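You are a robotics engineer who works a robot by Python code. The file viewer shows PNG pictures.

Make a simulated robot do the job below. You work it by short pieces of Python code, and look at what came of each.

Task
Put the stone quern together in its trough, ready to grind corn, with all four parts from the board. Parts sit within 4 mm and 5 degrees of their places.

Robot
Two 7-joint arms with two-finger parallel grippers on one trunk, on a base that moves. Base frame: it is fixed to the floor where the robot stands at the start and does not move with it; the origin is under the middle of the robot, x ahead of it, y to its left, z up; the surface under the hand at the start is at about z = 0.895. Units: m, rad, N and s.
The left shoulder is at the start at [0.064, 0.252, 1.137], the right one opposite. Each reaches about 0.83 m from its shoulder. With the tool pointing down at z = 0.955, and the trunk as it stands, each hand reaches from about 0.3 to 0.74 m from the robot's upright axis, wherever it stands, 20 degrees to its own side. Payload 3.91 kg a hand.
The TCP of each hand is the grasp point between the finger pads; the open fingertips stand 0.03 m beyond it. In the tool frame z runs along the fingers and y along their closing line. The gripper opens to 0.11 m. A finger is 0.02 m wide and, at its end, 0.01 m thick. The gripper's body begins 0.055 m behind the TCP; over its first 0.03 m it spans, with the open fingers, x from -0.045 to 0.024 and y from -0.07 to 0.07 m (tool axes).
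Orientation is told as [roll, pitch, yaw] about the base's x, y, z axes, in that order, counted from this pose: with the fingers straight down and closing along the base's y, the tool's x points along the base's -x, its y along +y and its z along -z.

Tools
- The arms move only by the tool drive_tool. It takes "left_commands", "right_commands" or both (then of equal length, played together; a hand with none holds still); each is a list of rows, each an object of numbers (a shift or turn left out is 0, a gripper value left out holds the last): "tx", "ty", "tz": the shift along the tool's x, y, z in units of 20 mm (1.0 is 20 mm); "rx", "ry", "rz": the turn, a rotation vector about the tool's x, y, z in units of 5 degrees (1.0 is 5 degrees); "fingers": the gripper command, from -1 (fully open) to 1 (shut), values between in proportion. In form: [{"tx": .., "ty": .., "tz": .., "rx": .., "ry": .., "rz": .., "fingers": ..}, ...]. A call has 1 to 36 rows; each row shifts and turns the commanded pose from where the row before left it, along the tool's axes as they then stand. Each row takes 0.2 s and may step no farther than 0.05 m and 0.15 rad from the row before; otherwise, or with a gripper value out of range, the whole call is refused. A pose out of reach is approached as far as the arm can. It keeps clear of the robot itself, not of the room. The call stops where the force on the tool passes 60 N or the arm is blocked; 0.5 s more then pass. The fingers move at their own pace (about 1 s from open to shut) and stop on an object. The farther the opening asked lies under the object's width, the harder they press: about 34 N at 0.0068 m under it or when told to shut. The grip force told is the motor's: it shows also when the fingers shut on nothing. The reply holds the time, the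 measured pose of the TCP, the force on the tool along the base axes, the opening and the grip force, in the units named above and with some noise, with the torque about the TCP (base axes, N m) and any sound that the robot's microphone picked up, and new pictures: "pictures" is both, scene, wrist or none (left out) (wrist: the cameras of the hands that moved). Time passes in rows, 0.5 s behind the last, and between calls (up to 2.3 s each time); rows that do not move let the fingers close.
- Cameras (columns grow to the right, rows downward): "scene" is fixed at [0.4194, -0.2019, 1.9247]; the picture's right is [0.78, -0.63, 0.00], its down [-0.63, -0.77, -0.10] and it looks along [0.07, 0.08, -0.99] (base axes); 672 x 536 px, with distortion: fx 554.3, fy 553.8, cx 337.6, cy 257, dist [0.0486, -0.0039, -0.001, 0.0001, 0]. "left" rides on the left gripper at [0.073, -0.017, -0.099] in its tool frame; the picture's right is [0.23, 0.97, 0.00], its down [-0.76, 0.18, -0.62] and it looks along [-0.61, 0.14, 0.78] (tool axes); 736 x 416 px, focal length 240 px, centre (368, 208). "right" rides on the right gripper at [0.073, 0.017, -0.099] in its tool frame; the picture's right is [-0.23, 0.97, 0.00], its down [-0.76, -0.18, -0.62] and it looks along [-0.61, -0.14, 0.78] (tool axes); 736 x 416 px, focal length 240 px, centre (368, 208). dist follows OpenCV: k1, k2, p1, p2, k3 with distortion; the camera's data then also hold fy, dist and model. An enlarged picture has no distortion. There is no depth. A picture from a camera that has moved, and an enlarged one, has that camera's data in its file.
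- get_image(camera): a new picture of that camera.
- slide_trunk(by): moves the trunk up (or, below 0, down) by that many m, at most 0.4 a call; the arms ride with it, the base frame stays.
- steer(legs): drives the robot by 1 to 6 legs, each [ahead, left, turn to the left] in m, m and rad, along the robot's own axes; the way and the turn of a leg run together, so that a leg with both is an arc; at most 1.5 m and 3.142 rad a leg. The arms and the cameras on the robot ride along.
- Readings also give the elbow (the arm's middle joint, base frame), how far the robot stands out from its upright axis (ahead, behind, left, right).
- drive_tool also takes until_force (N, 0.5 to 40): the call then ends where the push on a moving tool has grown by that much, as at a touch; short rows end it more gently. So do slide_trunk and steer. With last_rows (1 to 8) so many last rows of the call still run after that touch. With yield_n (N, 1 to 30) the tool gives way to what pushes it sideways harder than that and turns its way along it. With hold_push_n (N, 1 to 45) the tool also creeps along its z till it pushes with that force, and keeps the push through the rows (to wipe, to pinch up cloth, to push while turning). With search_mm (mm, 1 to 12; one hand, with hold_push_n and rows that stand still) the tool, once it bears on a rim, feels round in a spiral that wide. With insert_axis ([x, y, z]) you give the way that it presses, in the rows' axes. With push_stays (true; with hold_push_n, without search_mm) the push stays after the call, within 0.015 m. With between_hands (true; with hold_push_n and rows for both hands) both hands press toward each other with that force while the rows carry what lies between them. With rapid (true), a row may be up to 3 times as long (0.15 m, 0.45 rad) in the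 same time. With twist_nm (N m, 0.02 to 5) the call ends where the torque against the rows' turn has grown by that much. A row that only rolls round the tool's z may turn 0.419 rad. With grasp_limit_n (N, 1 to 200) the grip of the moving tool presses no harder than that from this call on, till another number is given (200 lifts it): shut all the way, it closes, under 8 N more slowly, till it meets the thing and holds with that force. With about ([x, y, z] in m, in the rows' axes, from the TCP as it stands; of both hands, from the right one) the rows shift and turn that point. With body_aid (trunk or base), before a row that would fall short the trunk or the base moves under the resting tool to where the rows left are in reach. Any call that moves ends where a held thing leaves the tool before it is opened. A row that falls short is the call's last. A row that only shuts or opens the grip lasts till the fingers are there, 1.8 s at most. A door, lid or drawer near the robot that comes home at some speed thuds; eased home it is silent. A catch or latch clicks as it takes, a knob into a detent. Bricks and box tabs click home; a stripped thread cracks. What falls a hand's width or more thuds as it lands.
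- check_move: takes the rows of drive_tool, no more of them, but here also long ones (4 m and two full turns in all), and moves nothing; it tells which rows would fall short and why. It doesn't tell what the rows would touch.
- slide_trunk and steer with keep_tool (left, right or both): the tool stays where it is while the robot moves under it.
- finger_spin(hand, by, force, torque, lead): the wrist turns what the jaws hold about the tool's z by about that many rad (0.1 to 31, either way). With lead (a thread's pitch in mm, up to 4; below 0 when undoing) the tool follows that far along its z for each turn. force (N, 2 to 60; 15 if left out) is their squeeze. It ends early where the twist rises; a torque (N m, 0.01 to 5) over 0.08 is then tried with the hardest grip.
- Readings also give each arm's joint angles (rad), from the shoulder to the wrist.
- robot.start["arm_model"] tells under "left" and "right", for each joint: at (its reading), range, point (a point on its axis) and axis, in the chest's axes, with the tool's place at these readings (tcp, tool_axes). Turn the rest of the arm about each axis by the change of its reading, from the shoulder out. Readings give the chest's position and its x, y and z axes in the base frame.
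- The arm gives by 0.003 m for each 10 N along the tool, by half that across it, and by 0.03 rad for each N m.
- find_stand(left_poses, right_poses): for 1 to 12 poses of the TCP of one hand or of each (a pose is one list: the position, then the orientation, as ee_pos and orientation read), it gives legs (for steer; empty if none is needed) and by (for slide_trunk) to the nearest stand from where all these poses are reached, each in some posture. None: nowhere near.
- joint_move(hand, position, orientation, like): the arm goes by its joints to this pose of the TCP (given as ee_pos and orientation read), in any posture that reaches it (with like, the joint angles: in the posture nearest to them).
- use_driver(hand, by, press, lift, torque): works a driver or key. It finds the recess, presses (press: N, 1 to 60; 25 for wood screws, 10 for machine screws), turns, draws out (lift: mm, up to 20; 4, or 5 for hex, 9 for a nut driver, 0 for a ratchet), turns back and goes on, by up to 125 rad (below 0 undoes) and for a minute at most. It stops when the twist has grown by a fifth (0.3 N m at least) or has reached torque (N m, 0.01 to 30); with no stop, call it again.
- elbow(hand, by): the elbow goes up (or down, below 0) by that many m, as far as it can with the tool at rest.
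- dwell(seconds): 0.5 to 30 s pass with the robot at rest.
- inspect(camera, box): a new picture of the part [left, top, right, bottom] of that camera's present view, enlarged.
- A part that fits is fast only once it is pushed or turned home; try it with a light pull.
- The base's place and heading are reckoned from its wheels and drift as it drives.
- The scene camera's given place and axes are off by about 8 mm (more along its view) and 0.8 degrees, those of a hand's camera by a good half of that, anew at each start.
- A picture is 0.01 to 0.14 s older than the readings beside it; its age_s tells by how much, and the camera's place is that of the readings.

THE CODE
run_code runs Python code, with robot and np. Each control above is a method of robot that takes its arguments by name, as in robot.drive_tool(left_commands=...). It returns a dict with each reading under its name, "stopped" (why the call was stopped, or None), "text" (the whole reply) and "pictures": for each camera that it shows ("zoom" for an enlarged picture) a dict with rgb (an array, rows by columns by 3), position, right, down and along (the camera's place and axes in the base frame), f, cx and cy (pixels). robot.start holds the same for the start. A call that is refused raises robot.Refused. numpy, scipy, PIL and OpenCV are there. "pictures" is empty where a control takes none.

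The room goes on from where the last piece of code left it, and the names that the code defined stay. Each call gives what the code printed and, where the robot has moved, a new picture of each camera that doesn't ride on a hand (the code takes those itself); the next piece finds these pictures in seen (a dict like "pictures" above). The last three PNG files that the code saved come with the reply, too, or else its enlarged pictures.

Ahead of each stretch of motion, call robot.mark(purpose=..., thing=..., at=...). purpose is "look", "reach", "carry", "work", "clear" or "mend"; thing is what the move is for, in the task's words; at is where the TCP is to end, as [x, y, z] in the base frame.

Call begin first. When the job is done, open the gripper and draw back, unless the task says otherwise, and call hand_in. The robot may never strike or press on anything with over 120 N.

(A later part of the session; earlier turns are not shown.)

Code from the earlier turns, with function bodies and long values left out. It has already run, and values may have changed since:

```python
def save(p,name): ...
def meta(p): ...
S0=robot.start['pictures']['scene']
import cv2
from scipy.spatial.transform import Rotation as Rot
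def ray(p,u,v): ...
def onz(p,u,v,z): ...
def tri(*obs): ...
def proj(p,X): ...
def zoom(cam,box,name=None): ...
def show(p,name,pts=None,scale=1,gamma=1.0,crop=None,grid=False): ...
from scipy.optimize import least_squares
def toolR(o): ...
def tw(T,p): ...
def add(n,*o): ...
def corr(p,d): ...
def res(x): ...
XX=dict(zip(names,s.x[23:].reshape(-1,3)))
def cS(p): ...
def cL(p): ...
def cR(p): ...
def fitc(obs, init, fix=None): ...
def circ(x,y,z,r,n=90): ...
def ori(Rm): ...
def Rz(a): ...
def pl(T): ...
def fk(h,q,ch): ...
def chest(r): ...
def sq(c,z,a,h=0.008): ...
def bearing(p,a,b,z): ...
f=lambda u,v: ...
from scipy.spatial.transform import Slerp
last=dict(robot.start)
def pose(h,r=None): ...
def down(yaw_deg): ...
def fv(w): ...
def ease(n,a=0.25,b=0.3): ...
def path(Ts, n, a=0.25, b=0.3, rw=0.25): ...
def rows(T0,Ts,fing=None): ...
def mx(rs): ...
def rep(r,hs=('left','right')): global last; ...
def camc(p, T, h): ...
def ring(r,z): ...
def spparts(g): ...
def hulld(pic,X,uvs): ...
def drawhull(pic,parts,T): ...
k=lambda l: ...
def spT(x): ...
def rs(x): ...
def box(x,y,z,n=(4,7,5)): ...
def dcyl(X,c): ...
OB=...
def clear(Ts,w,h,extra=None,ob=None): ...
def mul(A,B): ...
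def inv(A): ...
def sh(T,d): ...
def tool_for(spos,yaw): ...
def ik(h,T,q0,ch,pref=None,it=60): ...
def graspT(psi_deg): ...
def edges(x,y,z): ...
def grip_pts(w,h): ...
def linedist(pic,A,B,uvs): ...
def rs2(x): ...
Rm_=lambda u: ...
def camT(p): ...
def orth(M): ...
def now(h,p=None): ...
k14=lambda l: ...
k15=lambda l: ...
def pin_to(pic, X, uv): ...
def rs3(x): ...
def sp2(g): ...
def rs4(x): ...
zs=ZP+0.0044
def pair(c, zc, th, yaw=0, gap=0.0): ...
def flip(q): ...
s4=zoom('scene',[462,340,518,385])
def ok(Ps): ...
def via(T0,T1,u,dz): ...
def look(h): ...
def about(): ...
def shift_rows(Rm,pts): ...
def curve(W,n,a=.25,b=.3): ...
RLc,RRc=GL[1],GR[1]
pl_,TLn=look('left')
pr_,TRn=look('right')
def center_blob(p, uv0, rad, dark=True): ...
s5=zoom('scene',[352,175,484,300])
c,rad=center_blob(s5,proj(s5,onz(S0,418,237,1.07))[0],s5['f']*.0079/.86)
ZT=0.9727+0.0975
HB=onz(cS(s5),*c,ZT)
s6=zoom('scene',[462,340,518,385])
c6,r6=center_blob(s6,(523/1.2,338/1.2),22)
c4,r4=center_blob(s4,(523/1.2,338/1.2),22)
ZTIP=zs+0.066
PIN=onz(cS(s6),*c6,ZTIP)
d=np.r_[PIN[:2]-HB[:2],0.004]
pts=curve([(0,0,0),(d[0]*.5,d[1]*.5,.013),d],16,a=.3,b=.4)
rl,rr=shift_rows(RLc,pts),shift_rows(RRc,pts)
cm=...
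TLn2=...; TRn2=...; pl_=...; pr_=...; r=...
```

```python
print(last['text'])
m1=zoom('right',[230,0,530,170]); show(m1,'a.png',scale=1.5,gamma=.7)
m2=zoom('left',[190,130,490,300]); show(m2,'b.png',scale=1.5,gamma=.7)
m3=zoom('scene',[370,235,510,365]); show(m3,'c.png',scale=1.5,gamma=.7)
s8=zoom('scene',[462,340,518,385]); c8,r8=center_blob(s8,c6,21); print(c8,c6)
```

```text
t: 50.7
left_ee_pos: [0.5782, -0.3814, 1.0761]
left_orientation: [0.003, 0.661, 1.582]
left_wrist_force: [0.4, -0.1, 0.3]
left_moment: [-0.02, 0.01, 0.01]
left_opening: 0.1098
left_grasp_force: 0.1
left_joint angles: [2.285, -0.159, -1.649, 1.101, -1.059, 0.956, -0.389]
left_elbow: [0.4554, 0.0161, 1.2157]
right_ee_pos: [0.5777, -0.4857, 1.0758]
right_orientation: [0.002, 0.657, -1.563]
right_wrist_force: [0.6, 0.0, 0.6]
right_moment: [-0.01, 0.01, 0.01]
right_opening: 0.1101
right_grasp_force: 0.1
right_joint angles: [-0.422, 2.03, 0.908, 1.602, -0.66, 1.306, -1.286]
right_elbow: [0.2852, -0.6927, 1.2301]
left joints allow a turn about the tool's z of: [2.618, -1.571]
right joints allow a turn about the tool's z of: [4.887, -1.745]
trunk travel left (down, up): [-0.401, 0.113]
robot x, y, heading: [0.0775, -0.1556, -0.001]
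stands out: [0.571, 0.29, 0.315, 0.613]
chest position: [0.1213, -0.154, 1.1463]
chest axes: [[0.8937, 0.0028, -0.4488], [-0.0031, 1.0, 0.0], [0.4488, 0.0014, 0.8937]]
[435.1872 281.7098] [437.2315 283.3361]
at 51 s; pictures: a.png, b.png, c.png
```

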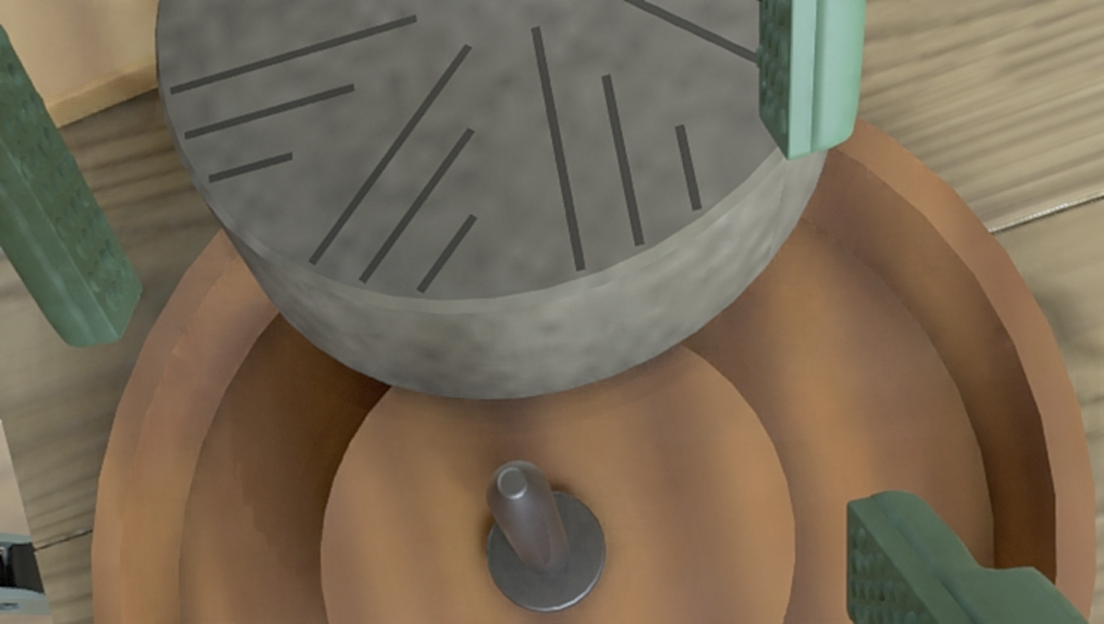

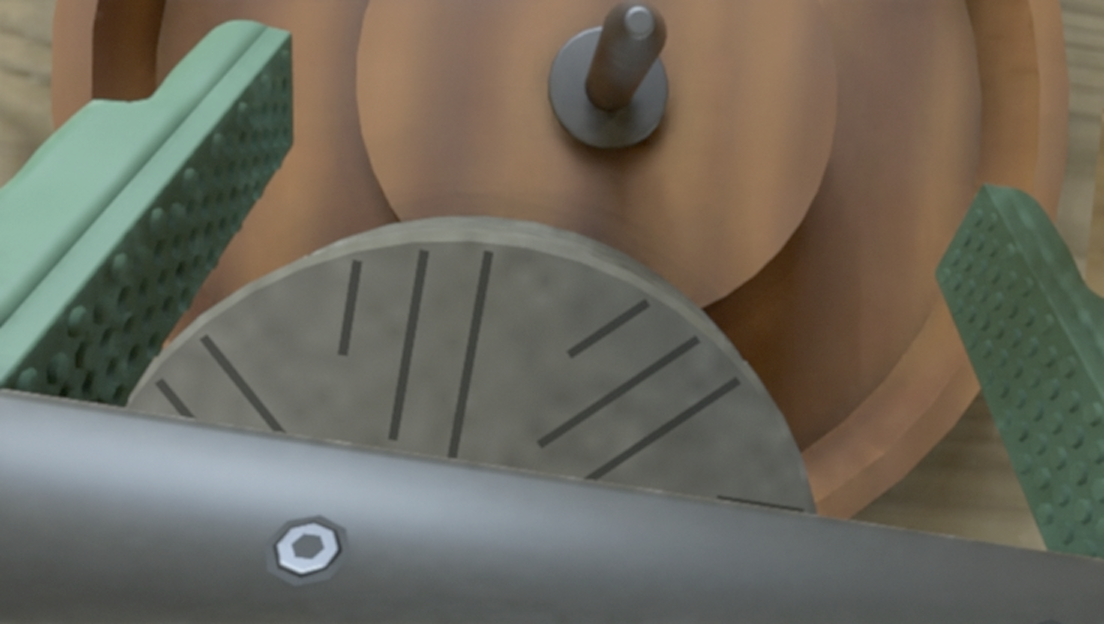

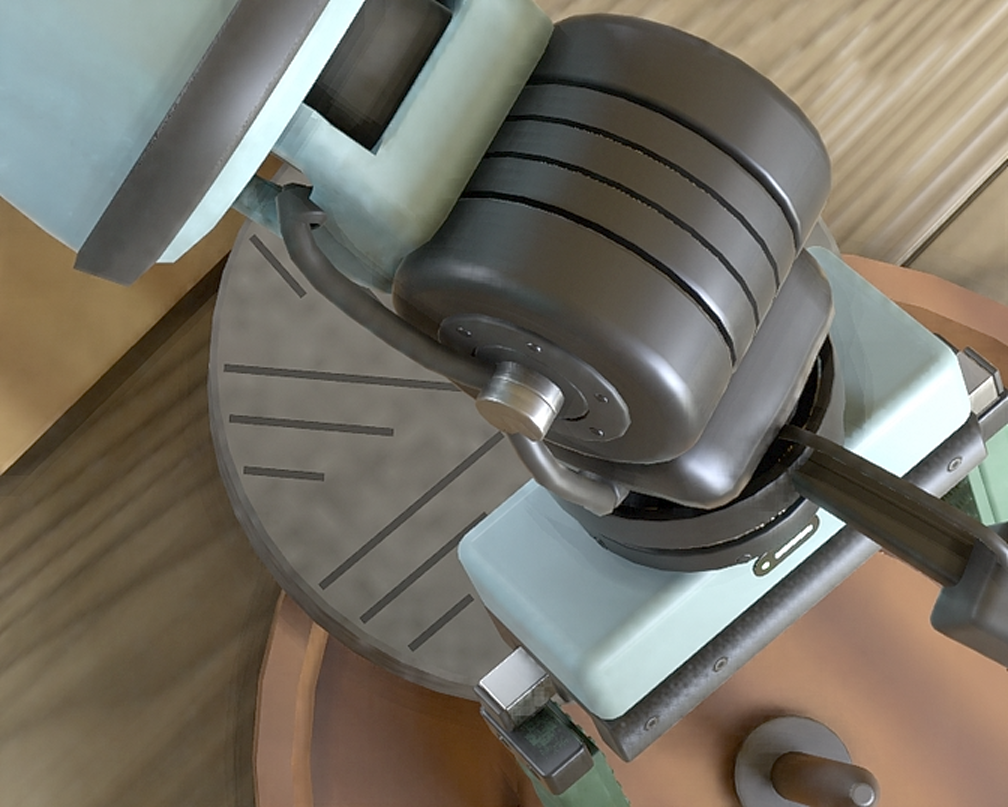

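```python
# groove template from the first survey
gp=np.array([XX['g%d'%i][:2]-XX['g36'][:2] for i in range(36)])
ang=np.arctan2(gp[:,1],gp[:,0]); rad=np.linalg.norm(gp,axis=1)
base=gp[6:12]  # one whole sector: long outer, long inner, mid outer, mid inner, short outer, short inner
tmpl=np.vstack([base@Rz(kk*np.pi/4)[:2,:2].T for kk in range(8)])
for it in range(3):
    idx=np.argmin(np.linalg.norm(gp[:,None]-tmpl[None],axis=2),axis=1)
    base=np.array([np.mean([Rz(-(j//6)*np.pi/4)[:2,:2]@g for g,j in zip(gp,idx) if j%6==m],0) for m in range(6)])
    tmpl=np.vstack([base@Rz(kk*np.pi/4)[:2,:2].T for kk in range(8)])
print(np.linalg.norm(gp-tmpl[idx],axis=1).max(),np.linalg.norm(base,axis=1))
TM=np.c_[tmpl,np.zeros(48)]
def fit_stone(obs,x0):
    best=None
    for yaw in np.radians(np.arange(0,45,5)):
        x=np.r_[x0,0,0,yaw]
        T=lambda x:(x[:3],Rot.from_rotvec([x[3],x[4],0]).as_matrix()@Rz(x[5]))
        for it in range(4):
            W=T(x)[0]+TM@T(x)[1].T
            ids=[[m+6*np.argmin(np.linalg.norm(proj(p,W[m::6])-uv,axis=1)) for m,uv in l] for p,l in obs]
            def f(x):
                W=T(x)[0]+TM@T(x)[1].T
                return np.concatenate([((proj(p,W[i])-np.array([uv for m,uv in l]))/p['f']*np.linalg.norm(x[:3]-p['position'])*1000).ravel() for (p,l),i in zip(obs,ids)])
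            s=least_squares(f,x); x=s.x
        if best is None or s.cost<best[0]: best=(s.cost,x,T(x),np.abs(s.fun).max())
    return best
kk=lambda l:[(m,np.array(uv)/1.5) for m,uv in l]
oR=(camc(m1,TRn2,'right'),kk([(1,(416,18)),(0,(171,91)),(3,(353,87)),(2,(185,136)),(5,(292,156)),(4,(210,179)),(1,(469,46)),(0,(313,263)),(3,(472,130)),(2,(362,281)),(5,(474,216)),(4,(420,291)),(1,(535,27)),(0,(581,270)),(3,(606,75)),(2,(640,245)),(5,(681,125)),(4,(698,210))]))
oL=(camc(m2,TLn2,'left'),kk([(0,(488,252)),(3,(393,440)),(2,(424,251)),(5,(343,355)),(4,(357,261)),(0,(738,380)),(3,(540,445)),(2,(697,340)),(5,(570,355)),(4,(647,302)),(0,(204,337)),(2,(159,381))]))
oS=(cS(m3),kk([(0,(224,368)),(3,(392,432)),(2,(230,418)),(5,(323,477)),(4,(244,470)),(0,(322,586)),(3,(486,514)),(2,(363,621)),(5,(472,598)),(4,(412,649)),(5,(304,295)),(4,(252,236))]))
for nm,o in (('all',[oR,oL,oS]),('R',[oR]),('L',[oL]),('R+S',[oR,oS])):
    b=fit_stone(o,[.59,-.295,.975]); print(nm,round(b[0],1),b[1][:3],np.degrees(b[1][3:]),b[3])
    if nm=='all': ST=b[2]
print('pin from right',onz(oR[0],511/1.5,483/1.5,ZTIP),'from left',onz(oL[0],640/1.5,21/1.5,ZTIP),tri((oR[0],511/1.5,483/1.5),(oL[0],640/1.5,21/1.5)),PIN)
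print('flange from right',onz(oR[0],546/1.5,551/1.5,zs),'from left',onz(oL[0],608/1.5,86/1.5,zs))
```

```text
0.0006213813647652486 [0.0857 0.0219 0.0856 0.0441 0.0858 0.0668]
all 65.4 [ 0.5944 -0.2986  0.9829] [-8.7259  0.469  -5.2489] 2.8156223996008314
R 0.8 [ 0.5947 -0.2971  0.9817] [-8.4833  0.7139 -4.6606] 0.38596093691745054
L 0.2 [ 0.5924 -0.3002  0.9826] [-7.9208  1.1329 -4.3819] 0.2601067938717233
R+S 2.4 [ 0.5943 -0.2969  0.9813] [-8.4374  0.9029 -4.4254] 0.7197302733465607
pin from right [ 0.581  -0.4329  1.0172] from left [ 0.5795 -0.4365  1.0172] (array([ 0.5807, -0.4347,  1.0229]), [0.0008, 0.0008]) [ 0.5802 -0.4336  1.0172]
flange from right [ 0.5814 -0.433   0.9512] from left [ 0.58   -0.4364  0.9512]
at 51 s; pictures: none, as the robot has not moved
```

```python
STOP=np.array([0.5943,-0.2969,0.9815]); RT=Rot.from_rotvec(np.radians([-8.4,0.8,0])).as_matrix(); STF=(STOP,RT)
OFFL=np.array([-.0015,-.0032,0]); OFFR=np.array([.0003,.0003,0])
def grasp_on(F,depth,thL,thR,gap):
    # F: frame at the middle of the stone's top; contact so far under the top
    return mul(F,pair((0,0),-depth,np.radians(thL),gap=gap)[0]),mul(F,pair((0,0),-depth,np.radians(thR),gap=gap)[1])
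def clear2(Ts,h,F,th=.0417):
    G=grip_pts(.11,h); X=np.vstack([T[0]+G@T[1].T for T in Ts]); Xl=(X-F[0])@F[1]
    o={n:round(float(dcyl(X,c)),4) for n,c in OB2.items()}; o['stone']=round(float(dcyl(Xl,(0,0,.0897,-th,0))),4); return o
def grip_pts(w,h):
    sy=-0.017 if h=='left' else 0.017
    return np.vstack([box((-.025,.025),(-.061,.061),(-.12,-.055),(11,25,7)),box((-.046,-.024),(-.028,.028),(-.12,-.065),(5,9,6)),
      box((-.015,.015),(w/2,w/2+.016),(-.07,-.045),(3,3,3)),box((-.015,.015),(-w/2-.016,-w/2),(-.07,-.045),(3,3,3)),
      box((-.01,.01),(w/2,w/2+.011),(0.005,.03),(3,2,6)),box((-.01,.01),(-w/2-.011,-w/2),(0.005,.03),(3,2,6)),
      box((-.011,.011),(w/2,w/2+.016),(-.055,.005),(3,2,12)),box((-.011,.011),(-w/2-.016,-w/2),(-.055,.005),(3,2,12)),box((.058,.10),(sy-.02,sy+.02),(-.13,-.088),(3,3,3)),box((-.045,.045),(-.045,.045),(-.24,-.12),(4,4,5))])
OB2={'handle':OB['handle'],'runner':OB['runner'],'trough':OB['trough'],'ped':OB['ped'],'pin':(*PIN[:2],.007,.95,1.0175)}
for thL,thR in ((38,38),(40,32),(40,28)):
    GL,GR=grasp_on(STF,.021,thL,thR,.004); print(thL,thR,GL[0],GR[0]); print('  ',clear2([GL],'left',STF)); print('  ',clear2([GR],'right',STF), clear2([grasp_on(STF,.021,thL,thR,-.002)[1]],'right',STF)['pin'])
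```

```text
38 38 [ 0.5941 -0.1973  0.9632] [ 0.5944 -0.3975  0.9928]
   {'handle': 0.0765, 'runner': -0.0022, 'trough': 0.0629, 'ped': 0.1429, 'pin': 0.2048, 'stone': 0.0032}
   {'handle': 0.2761, 'runner': 0.1876, 'trough': 0.0259, 'ped': 0.0146, 'pin': 0.0124, 'stone': 0.0032} 0.0101
40 32 [ 0.5941 -0.1968  0.9622] [ 0.5944 -0.3952  0.9951]
   {'handle': 0.0758, 'runner': -0.0034, 'trough': 0.0629, 'ped': 0.1429, 'pin': 0.2048, 'stone': 0.0032}
   {'handle': 0.2761, 'runner': 0.1876, 'trough': 0.0277, 'ped': 0.0164, 'pin': 0.0182, 'stone': 0.0032} 0.0173
40 28 [ 0.5941 -0.1968  0.9622] [ 0.5944 -0.3935  0.9966]
   {'handle': 0.0758, 'runner': -0.0034, 'trough': 0.0629, 'ped': 0.1429, 'pin': 0.2048, 'stone': 0.0032}
   {'handle': 0.275, 'runner': 0.1876, 'trough': 0.029, 'ped': 0.0177, 'pin': 0.0226, 'stone': 0.0032} 0.0218
at 51 s; pictures: none, as the robot has not moved
```

```python
for thL,thR in ((30,36),(27,36),(24,36)):
    GL,GR=grasp_on(STF,.021,thL,thR,.004); print(thL,thR,GL[0],GR[0]); print('  ',clear2([GL],'left',STF)); print('  ',clear2([GR],'right',STF))
    F1=(np.r_[STOP[:2],1.075],np.eye(3)); F2=(np.r_[PIN[:2],1.075],np.eye(3)); F3=(np.r_[PIN[:2],.985],np.eye(3))
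    Ps=[(sh(GL,(0,0,.08)),sh(GR,(0,0,.06))),(GL,GR)]+[grasp_on(F,.021,thL,thR,-.008) for F in (STF,F1,F2,F3)]
    print('  ',ok(Ps))
```

```text
30 36 [ 0.5942 -0.1994  0.9671] [ 0.5944 -0.3968  0.9936]
   {'handle': 0.0795, 'runner': 0.0035, 'trough': 0.0629, 'ped': 0.1429, 'pin': 0.2048, 'stone': 0.0032}
   {'handle': 0.2761, 'runner': 0.1876, 'trough': 0.0265, 'ped': 0.0152, 'pin': 0.014, 'stone': 0.0032}
   ok
27 36 [ 0.5942 -0.2004  0.9685] [ 0.5944 -0.3968  0.9936]
   {'handle': 0.0811, 'runner': 0.0052, 'trough': 0.0629, 'ped': 0.1429, 'pin': 0.2048, 'stone': 0.0032}
   {'handle': 0.2761, 'runner': 0.1876, 'trough': 0.0265, 'ped': 0.0152, 'pin': 0.014, 'stone': 0.0032}
   ok
24 36 [ 0.5942 -0.2014  0.9698] [ 0.5944 -0.3968  0.9936]
   {'handle': 0.0833, 'runner': 0.0075, 'trough': 0.0629, 'ped': 0.1429, 'pin': 0.2047, 'stone': 0.0032}
   {'handle': 0.2761, 'runner': 0.1876, 'trough': 0.0265, 'ped': 0.0152, 'pin': 0.014, 'stone': 0.0032}
   ok
at 51 s; pictures: scene
```

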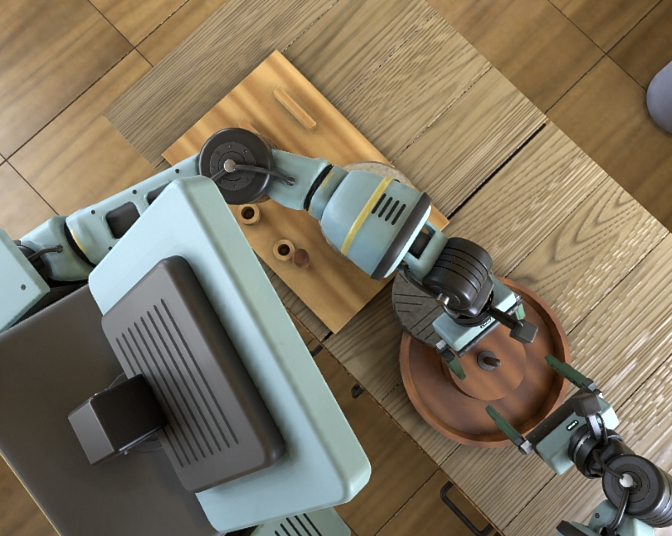

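```python
thL,thR=23,36; nrm=RT[:,2]
GL,GR=grasp_on(STF,.021,thL,thR,.005); GL=sh(GL,OFFL); GR=sh(GR,OFFR)
HL=sh(GL,nrm*.04); HR=sh(GR,nrm*.04)
PL=path([TLn2,(np.r_[.589,-.26,1.058],Slerp([0,1],Rot.from_matrix([TLn2[1],HL[1]]))(.7).as_matrix()),HL],12); PR=path([TRn2,(np.r_[.588,-.425,1.063],Slerp([0,1],Rot.from_matrix([TRn2[1],HR[1]]))(.7).as_matrix()),HR],12)
cl,cr=clear2(PL,'left',STF),clear2(PR,'right',STF); print(cl,cr,sep='\n')
rl,rr=rows(TLn2,PL),rows(TRn2,PR); cm=robot.check_move(left_commands=rl,right_commands=rr)['text']; print(cm,mx(rl))
if 'every row' in cm and min(list(cl.values())+list(cr.values()))>0.01:
    robot.mark(purpose='mend',thing='bed stone, which fell on the trough',at=[float(v) for v in GR[0]])
    r=robot.drive_tool(left_commands=rl,right_commands=rr); rep(r)
    pl_,TLn=look('left'); pr_,TRn=look('right'); print(TLn[0],HL[0],ori(TLn[1]),ori(HL[1])); print(TRn[0],HR[0],ori(TRn[1]),ori(HR[1]))
    n1=camc(zoom('left',[190,0,590,226]),TLn,'left'); n2=camc(zoom('right',[150,0,550,226]),TRn,'right')
    W=ST[0]+TM@ST[1].T
    show(n1,'a.png',scale=1.5,gamma=.7,pts=proj(n1,W)); show(n2,'b.png',scale=1.5,gamma=.7,pts=proj(n2,W))
```

```text
{'handle': 0.0876, 'runner': 0.0255, 'trough': 0.0849, 'ped': 0.0994, 'pin': 0.0683, 'stone': 0.0167}
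{'handle': 0.2714, 'runner': 0.1863, 'trough': 0.0662, 'ped': 0.0549, 'pin': 0.0455, 'stone': 0.0167}
every row is in reach (np.float64(0.0218), np.float64(0.013))
t 53.4 stopped: None
left [0.5959, -0.1953, 1.0084] [0.016, 0.549, 1.578] F [0.4, 0.4, 1.1] M [0.01, 0.0, 0.0] open 0.1098 0.0
right [0.5946, -0.3933, 1.0332] [-0.015, 0.485, -1.572] F [-0.1, 0.1, 0.1] M [-0.02, 0.01, -0.03] open 0.1101 0.0
  left joints allow a turn about the tool's z of : [2.618, -4.189]
  right joints allow a turn about the tool's z of : [4.363, -2.094]
[ 0.5948 -0.1966  1.0098] [ 0.5933 -0.1981  1.0096] [0.0137 0.546  1.5744] [0.0163 0.548  1.5783]
[ 0.5946 -0.3921  1.0339] [ 0.5952 -0.3916  1.0333] [-0.0153  0.4873 -1.5741] [-0.0157  0.4817 -1.5791]
at 53 s; pictures: scene, a.png, b.png
```

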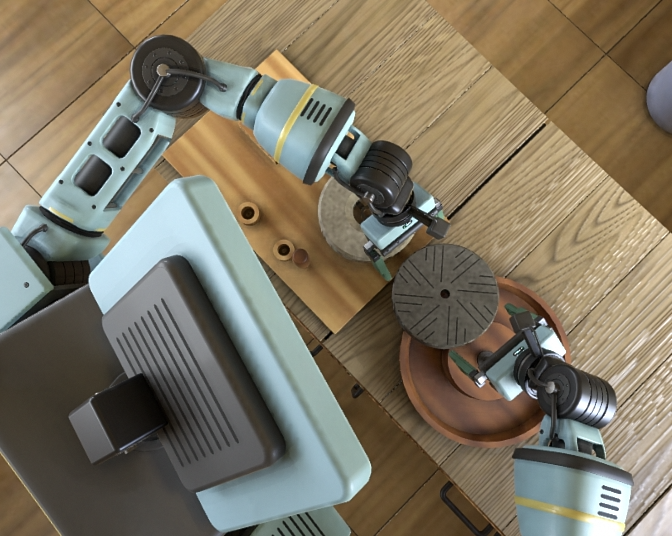

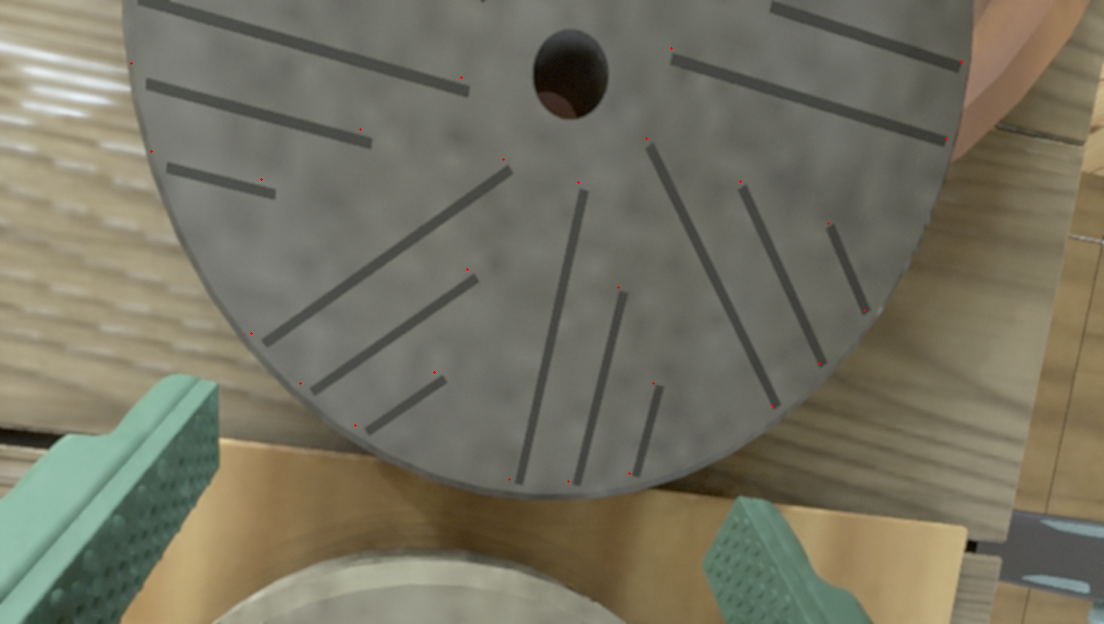

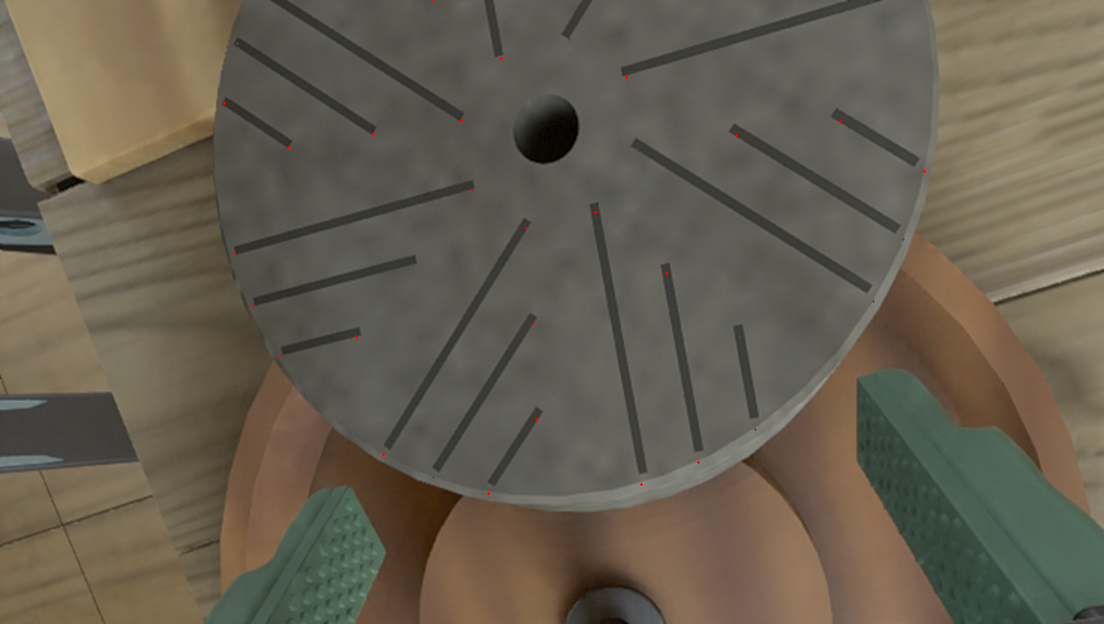

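```python
oL=(n1,kk([(1,(469,92)),(3,(372,144)),(2,(147,83)),(5,(276,194)),(4,(167,168)),(1,(512,169)),(0,(264,343)),(3,(478,278)),(2,(312,391)),(5,(446,379)),(4,(367,432)),(1,(584,190)),(0,(519,484)),(3,(623,292)),(2,(576,485)),(5,(659,385)),(4,(636,476)),(1,(650,145)),(0,(776,407)),(3,(742,186)),(2,(824,365)),(5,(830,225)),(4,(866,312)),(1,(671,58)),(0,(945,142)),(3,(771,7)),(2,(961,67))]))
oR=(n2,kk([(1,(463,117)),(3,(375,131)),(2,(236,42)),(5,(290,144)),(4,(224,102)),(1,(473,184)),(0,(235,250)),(3,(416,259)),(2,(254,301)),(5,(360,331)),(4,(282,351)),(1,(527,220)),(0,(387,446)),(3,(533,316)),(2,(436,469)),(5,(540,409)),(4,(491,484)),(1,(594,203)),(0,(643,473)),(3,(665,264)),(2,(699,451)),(5,(738,325)),(4,(754,418)),(1,(633,142)),(0,(870,290)),(3,(731,127)),(2,(898,230)),(5,(834,113)),(4,(917,162)),(1,(622,71))]))
bl=fit_stone([oL],STOP); br=fit_stone([oR],STOP)
for b in (bl,br): print(round(b[0],1),b[1][:3],np.degrees(b[1][3:]),b[3])
s9=zoom('scene',[380,235,512,352]); show(s9,'a.png',scale=1.4,pts=proj(cS(s9),br[2][0]+TM@br[2][1].T))
```

```text
2.1 [ 0.5926 -0.2982  0.9802] [-8.4342  0.7086 -4.5301] 0.6188694457114737
1.8 [ 0.5942 -0.2963  0.9803] [-8.8588  0.9864 40.4233] 0.5711006413126495
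at 53 s; pictures: a.png
```

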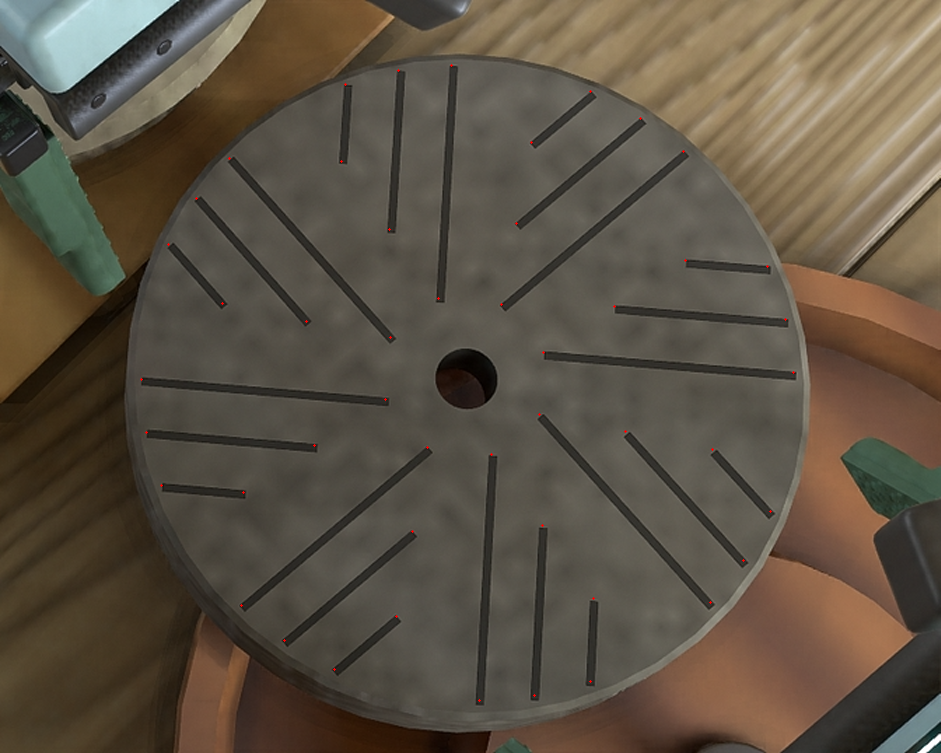

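```python
RT=Rot.from_rotvec(np.radians([-8.6,0.8,0])).as_matrix(); nrm=RT[:,2]
GL=grasp_on((bl[1][:3]+[-.0007,0,0],RT),.0215,thL,thR,.004)[0]; GR=grasp_on((br[1][:3],RT),.0215,thL,thR,.004)[1]
PL=path([TLn,GL],5,a=.2,b=.5); PR=path([TRn,GR],5,a=.2,b=.5)
r=robot.drive_tool(left_commands=rows(TLn,PL),right_commands=rows(TRn,PR)); rep(r); print(GL[0],now('left')[0],GR[0],now('right')[0])
CEN=br[1][:3]-nrm*.021
def about_pt(c):
    R=pose('right'); return [float(v) for v in R[1].T@(np.array(c)-R[0])]
if r['stopped'] is None and max(np.abs(np.r_[r['left_wrist_force'],r['right_wrist_force']]))<6:
    r=robot.drive_tool(left_commands=[{}]*7,right_commands=[{}]*7,between_hands=True,hold_push_n=42,about=about_pt(CEN),pictures='wrist'); rep(r)
    save(r['pictures']['left'],'a.png'); save(r['pictures']['right'],'b.png'); PG=r['pictures']
```

```text
t 54.8 stopped: None
left [0.5908, -0.2024, 0.9671] [0.024, 0.553, 1.582] F [-0.5, 0.1, -0.1] M [0.0, 0.01, -0.05] open 0.1098 0.1
right [0.5933, -0.3966, 0.9911] [-0.014, 0.474, -1.581] F [0.0, -0.5, 0.5] M [-0.02, -0.02, -0.03] open 0.1101 0.1
  left joints allow a turn about the tool's z of : [2.618, -4.363]
  right joints allow a turn about the tool's z of : [4.363, -2.094]
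[ 0.5918 -0.2032  0.968 ] [ 0.5917 -0.204   0.9684] [ 0.5943 -0.3962  0.9922] [ 0.5926 -0.397   0.9914]
t 56.4 stopped: None
left [0.5944, -0.2109, 0.9676] [0.024, 0.51, 1.58] F [-3.6, 39.6, 0.8] M [0.83, 0.08, -0.27] open 0.1099 0.4
right [0.5933, -0.3906, 0.9914] [-0.013, 0.439, -1.583] F [-2.4, -43.3, 8.1] M [-0.82, 0.0, 0.23] open 0.1102 0.2
  left_mean force : [-2.18, 24.2, 0.31]
  right_mean force : [-1.22, -27.47, 4.63]
  left joints allow a turn about the tool's z of : [2.618, -4.363]
  right joints allow a turn about the tool's z of : [4.363, -2.094]
at 56 s; pictures: scene, a.png, b.png
```

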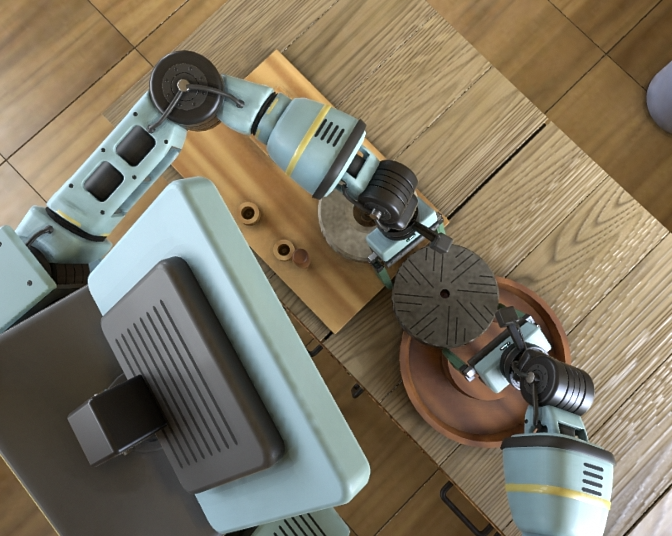

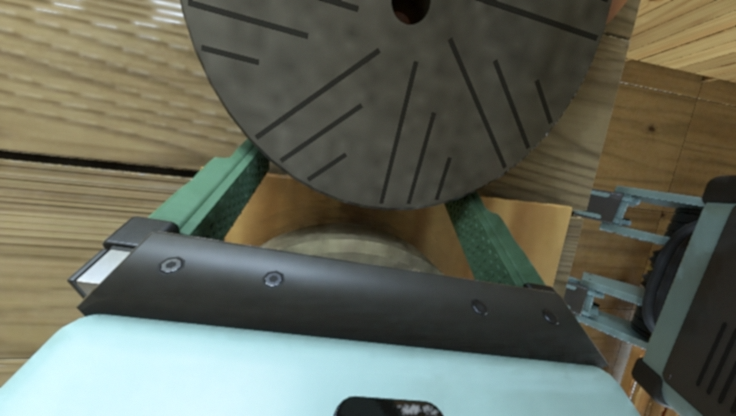

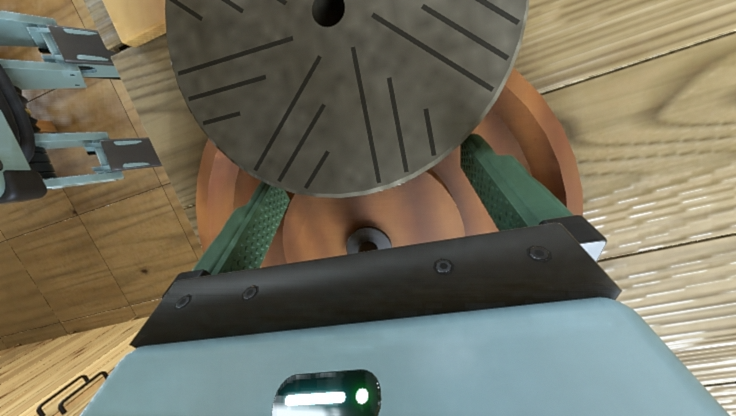

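```python
def rigid_rows(RL,RR,c,Fs):
    # Fs: list of (shift of the stone's middle, turn matrix), both from the call's start
    out=[]
    for Rm in (RL,RR):
        out.append(rows((np.zeros(3),Rm),[(np.array(d,float),Q@Rm) for d,Q in Fs]))
    return out
RLc,RRc=GL[1],GR[1]
n=16; pts=curve([(0,0,0),(0,0,.045),(-.002,-.012,.10)],n,a=.3,b=.25)
rv=-np.radians([-8.6,0.8,0]); us=[np.clip((p[2]-.008)/.07,0,1) for p in pts]; us=[u*u*(3-2*u) for u in us]
Fs=[(p,Rot.from_rotvec(rv*u).as_matrix()) for p,u in zip(pts,us)]
rl,rr=rigid_rows(RLc,RRc,CEN,Fs); print(mx(rl),mx(rr))
robot.mark(purpose='carry',thing='bed stone',at=[float(v) for v in grasp_on((np.r_[PIN[:2],.988],np.eye(3)),.0215,thL,thR,0)[1][0]])
r=robot.drive_tool(left_commands=rl,right_commands=rr,between_hands=True,hold_push_n=42,about=about_pt(CEN),pictures='wrist'); rep(r)
RLc,RRc=Fs[-1][1]@RLc,Fs[-1][1]@RRc
save(r['pictures']['left'],'a.png'); save(r['pictures']['right'],'b.png'); PG2=r['pictures']
```

```text
(np.float64(0.008), np.float64(0.025)) (np.float64(0.008), np.float64(0.025))
t 60.0 stopped: None
left [0.5949, -0.2242, 1.067] [0.013, 0.34, 1.572] F [-0.6, 42.1, -15.3] M [1.35, 0.16, -0.45] open 0.1099 0.8
right [0.5933, -0.4039, 1.0673] [-0.004, 0.574, -1.583] F [2.1, -42.1, -12.8] M [-1.17, -0.15, 0.15] open 0.1102 0.0
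  left joints allow a turn about the tool's z of : [2.618, -4.014]
  right joints allow a turn about the tool's z of : [4.538, -2.094]
at 60 s; pictures: scene, a.png, b.png
```

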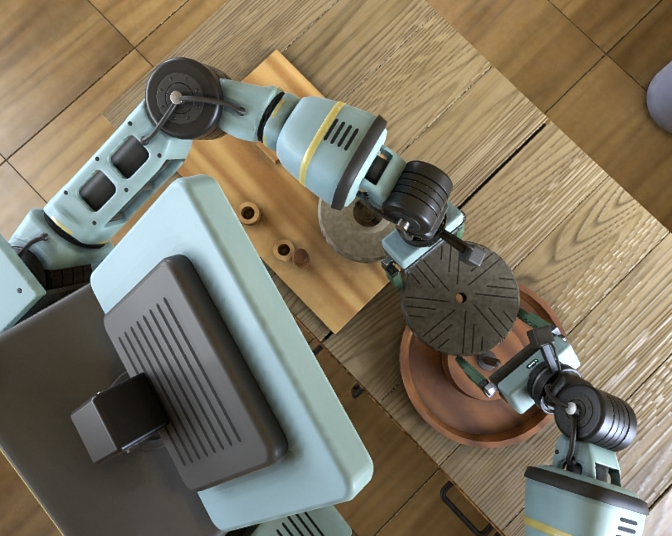

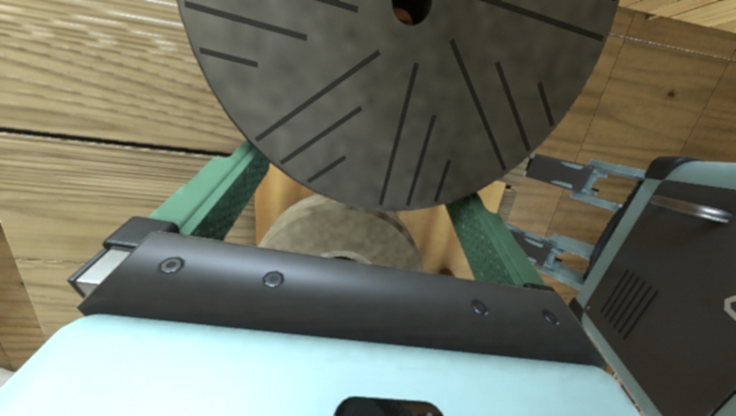

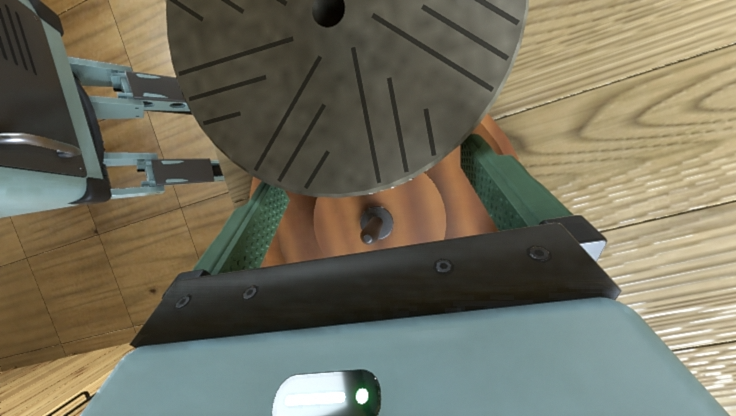

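```python
SEG=[(6*s_+m,6*s_+m+1) for s_ in range(8) for m in (0,2,4)]
def sT(x): return (x[:3],Rot.from_rotvec([x[3],x[4],0]).as_matrix()@Rz(x[5]))
def auto_fit(pics,x0,fixz=None):
    x=np.array(x0,float); gs_=[cv2.GaussianBlur(np.asarray(p['rgb']).astype(np.float32).mean(2),(0,0),1.0) for p in pics]
    for win in (.004,.003,.002,.0015):
        M=[]; T=sT(x); W=T[0]+TM@T[1].T
        for ip,(p,g) in enumerate(zip(pics,gs_)):
            sc=p['f']/np.linalg.norm(x[:3]-p['position'])
            for a,b in SEG:
                A,B=proj(p,W[[a,b]])-0.5; t=(B-A)/np.linalg.norm(B-A); nn=np.array([-t[1],t[0]])
                for u in np.linspace(.15,.85,6):
                    c=A+(B-A)*u; o=np.linspace(-1,1,41)*(win+.002)*sc; xy=c+o[:,None]*nn
                    if xy.min()<1 or xy[:,0].max()>g.shape[1]-2 or xy[:,1].max()>g.shape[0]-2: continue
                    v=cv2.remap(g,xy[:,0].astype(np.float32)[None],xy[:,1].astype(np.float32)[None],cv2.INTER_LINEAR)[0]
                    md=np.median(v); i=np.argmin(v)
                    if v[i]>0.72*md or i<5 or i>35 or min(v[:3].mean(),v[-3:].mean())<0.85*md or max(v[:3].mean(),v[-3:].mean())>1.2*md: continue
                    w=np.maximum(0,(md+v[i])/2-v); M.append((ip,a,b,c+nn*(w@o)/w.sum()+0.5,sc))
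        def f(x):
            if fixz is not None: x=np.r_[x[:2],fixz,x[3:]]
            T=sT(x); W=T[0]+TM@T[1].T; Q=[proj(p,W) for p in pics]; r=[]
            for ip,a,b,uv,sc in M:
                A,B=Q[ip][a],Q[ip][b]; t=(B-A)/np.linalg.norm(B-A); r.append((t[0]*(uv-A)[1]-t[1]*(uv-A)[0])/sc*1000)
            return np.array(r)
        s=least_squares(f,x,loss='cauchy',f_scale=.3,x_scale=np.r_[[.001]*3,[.01]*3]); x=s.x
        if fixz is not None: x[2]=fixz
    return x,len(M),round(float(np.median(np.abs(s.fun))),2)
def measure(x0,box):
    global TLn,TRn
    TLn,TRn=now('left'),now('right')
    a=camc(zoom('left',[170,0,630,260]),TLn,'left'); b=camc(zoom('right',[130,0,590,260]),TRn,'right'); c=cS(zoom('scene',box))
    out={}
    for nm,p in (('L',a),('R',b),('S',c)):
        x,n,e=auto_fit([p],x0); out[nm]=x; print(nm,x[:3],np.degrees(x[3:]).round(2),n,e)
    return out,(a,b,c)
o,pp=measure([.5935,-.3115,1.073,0,0,np.radians(-4.5)],[395,235,527,360])
show(pp[2],'a.png',scale=1.4,pts=proj(pp[2],sT(o['S'])[0]+TM@sT(o['S'])[1].T))
```

```text
L [ 0.5924 -0.3113  1.0667] [-1.33  0.33 -5.02] 60 0.04
R [ 0.5949 -0.3111  1.0676] [-1.57  0.44 -4.95] 58 0.03
S [ 0.5944 -0.3103  1.0654] [-1.13  0.46 -5.22] 131 0.03
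at 60 s; pictures: a.png
```

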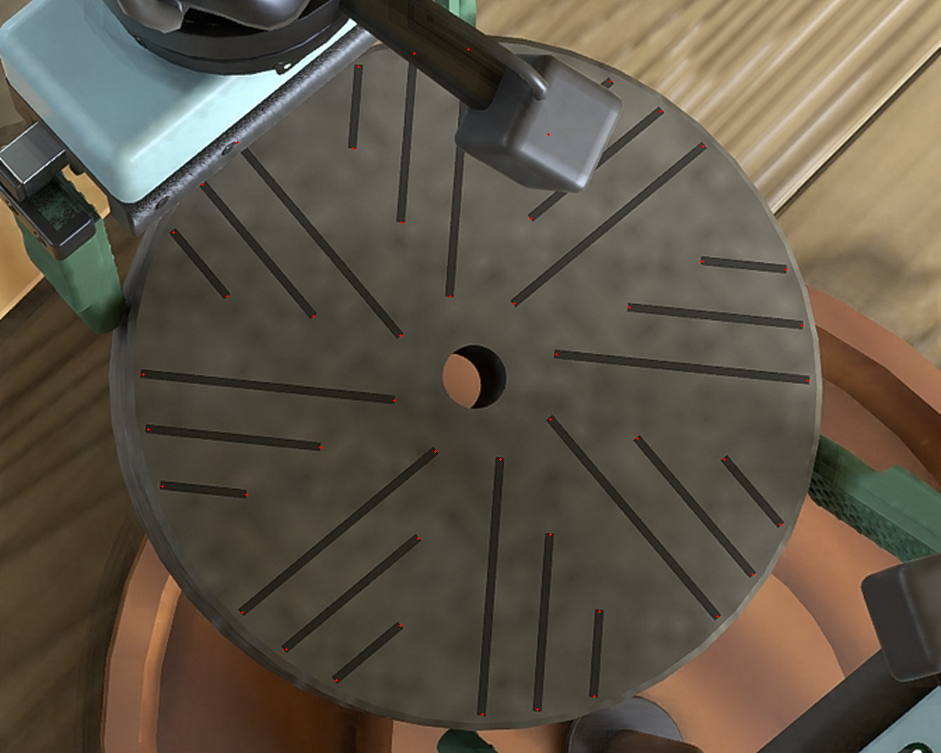

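```python
C0=np.array([.5947,-.3108,1.067]); rv=-np.radians([-1.3,0.4,0]); CEN=C0-Rot.from_rotvec(-rv).apply([0,0,.021])
d=np.r_[PIN[:2]-CEN[:2],0.004]
n=22; pts=curve([(0,0,0),(d[0]*.2,d[1]*.2,.005),(d[0]*.6,d[1]*.6,.006),d],n,a=.25,b=.25)
Fs=[(p,Rot.from_rotvec(rv*min(1,(i+1)/8)).as_matrix()) for i,p in enumerate(pts)]
rl,rr=rigid_rows(RLc,RRc,CEN,Fs); print(mx(rl),d)
r=robot.drive_tool(left_commands=rl,right_commands=rr,between_hands=True,hold_push_n=42,about=about_pt(CEN)); rep(r)
RLc,RRc=Fs[-1][1]@RLc,Fs[-1][1]@RRc
o,pp=measure([*PIN[:2],1.071,0,0,np.radians(-5)],[440,305,572,430])
show(pp[2],'a.png',scale=1.4,pts=proj(pp[2],sT(o['S'])[0]+TM@sT(o['S'])[1].T)); save(pp[0],'b.png'); save(pp[1],'c.png'); print(PIN)
```

```text
(np.float64(0.0069), np.float64(0.003)) [-0.0143 -0.1224  0.004 ]
t 64.9 stopped: stopped in row 21 (right hand): the arm was blocked (hand on something outside); the commanded pose is now the measured one
left [0.5851, -0.3343, 1.0788] [0.003, 0.319, 1.572] F [0.7, -0.4, 0.4] M [-0.01, 0.01, -0.01] open 0.1098 0.0
right [0.578, -0.5179, 1.0689] [0.005, 0.596, -1.584] F [-0.1, 0.5, 1.2] M [0.02, -0.01, -0.02] open 0.1101 0.1
  left joints allow a turn about the tool's z of : [2.618, -0.175]
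  right joints allow a turn about the tool's z of : [4.887, -1.745]
  the left upper arm leant on something, up to 122 N : 
  hardest press of base, trunk or arm so far : 121 N
  stops so far : 1
  stopped in row 21 (right hand) : the arm was blocked (hand on something outside); the commanded pose is now the measured one
L [ 0.5697 -0.4393  1.0241] [28.87 21.87 -5.71] 14 0.04
R [ 0.5924 -0.4512  1.0979] [  4.13  58.2  -10.76] 12 0.11
S [ 0.5869 -0.4467  1.0147] [ 2.97  4.37 -2.56] 36 0.64
[ 0.5802 -0.4336  1.0172]
at 65 s; hardest press of base, trunk or arm so far: 121 N; pictures: scene, a.png, b.png, c.png
```

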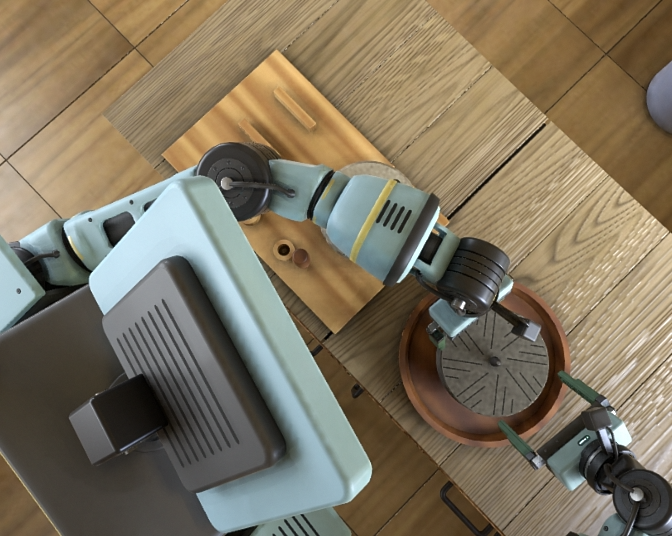

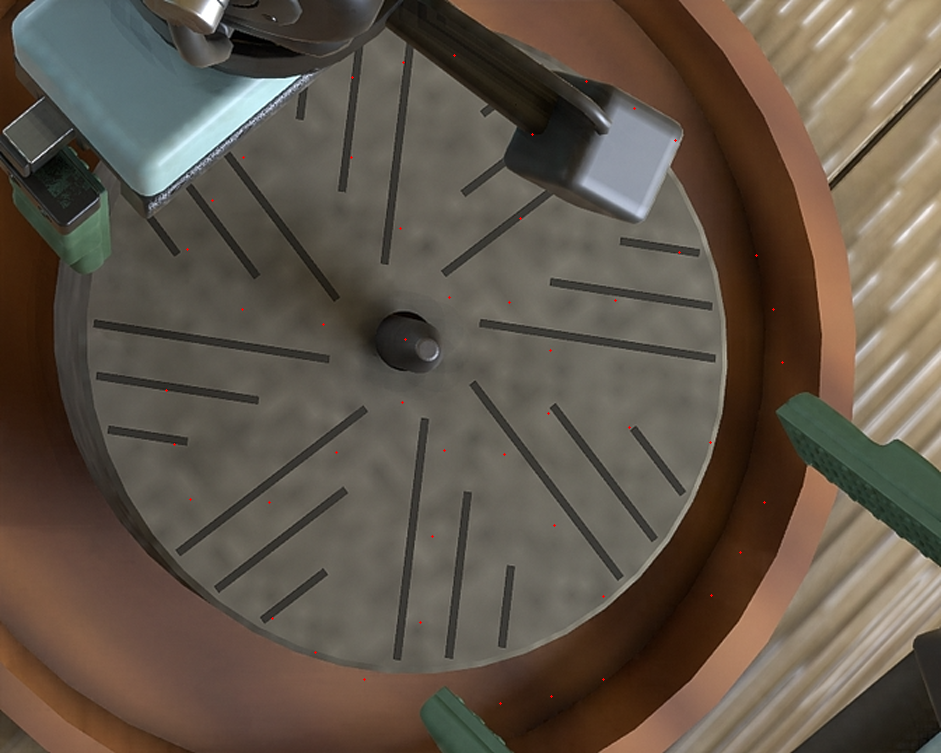

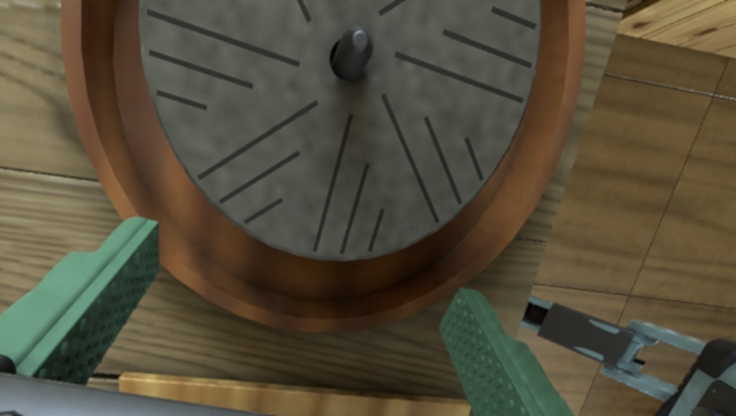

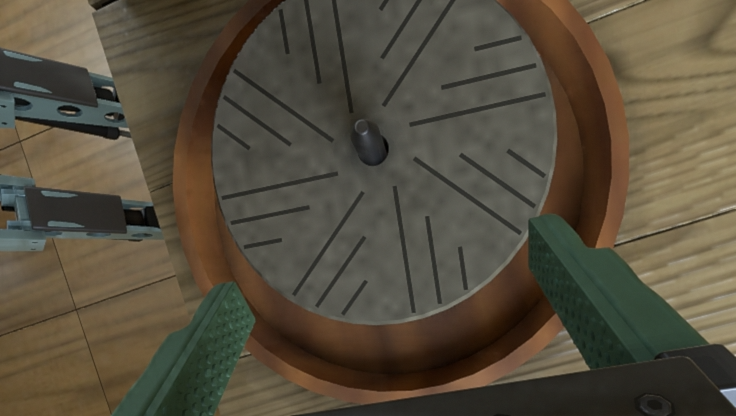

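```python
print(last['text'])
o,pp=measure([*PIN[:2],.989,0,0,np.radians(-8)],[428,300,560,425])
show(pp[2],'a.png',scale=1.4,pts=np.vstack([proj(pp[2],sT(o['S'])[0]+TM@sT(o['S'])[1].T),proj(pp[2],PIN)]))
t1=cS(zoom('scene',[390,265,580,455])); show(t1,'b.png',scale=1.3,pts=proj(t1,circ(.5817,-.4334,.9345,.1496)))
t2=zoom('scene',[120,120,340,300],'c.png')
```

```text
t: 64.9
left_ee_pos: [0.5851, -0.3343, 1.0788]
left_orientation: [0.003, 0.319, 1.572]
left_wrist_force: [0.7, -0.4, 0.4]
left_moment: [-0.01, 0.01, -0.01]
left_opening: 0.1098
left_grasp_force: 0.0
left_joint angles: [2.365, -0.22, -1.681, 0.965, -1.073, 1.316, -0.415]
left_elbow: [0.4414, -0.0033, 1.2376]
right_ee_pos: [0.578, -0.5179, 1.0689]
right_orientation: [0.005, 0.596, -1.584]
right_wrist_force: [-0.1, 0.5, 1.2]
right_moment: [0.02, -0.01, -0.02]
right_opening: 0.1101
right_grasp_force: 0.1
right_joint angles: [-0.374, 2.014, 0.841, 1.571, -0.705, 1.337, -1.311]
right_elbow: [0.2774, -0.6961, 1.2335]
left joints allow a turn about the tool's z of: [2.618, -0.175]
right joints allow a turn about the tool's z of: [4.887, -1.745]
the left upper arm leant on something, up to 122 N
trunk travel left (down, up): [-0.401, 0.113]
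robot x, y, heading: [0.0775, -0.1557, -0.001]
stands out: [0.579, 0.291, 0.318, 0.614]
chest position: [0.1229, -0.1541, 1.1469]
chest axes: [[0.8936, 0.0027, -0.4489], [-0.0031, 1.0, -0.0002], [0.4489, 0.0015, 0.8936]]
hardest press of base, trunk or arm so far: 121 N
stops so far: 1
stopped in row 21 (right hand): the arm was blocked (hand on something outside); the commanded pose is now the measured one
L [ 0.5844 -0.4345  0.9901] [ 0.04 -0.14 -7.5 ] 68 0.04
R [ 0.5823 -0.4338  0.9909] [-0.09 -0.04 -7.57] 132 0.04
S [ 0.5825 -0.4338  0.9884] [ 0.16  0.09 -7.85] 119 0.02
at 65 s; hardest press of base, trunk or arm so far: 121 N; pictures: a.png, b.png, c.png
```

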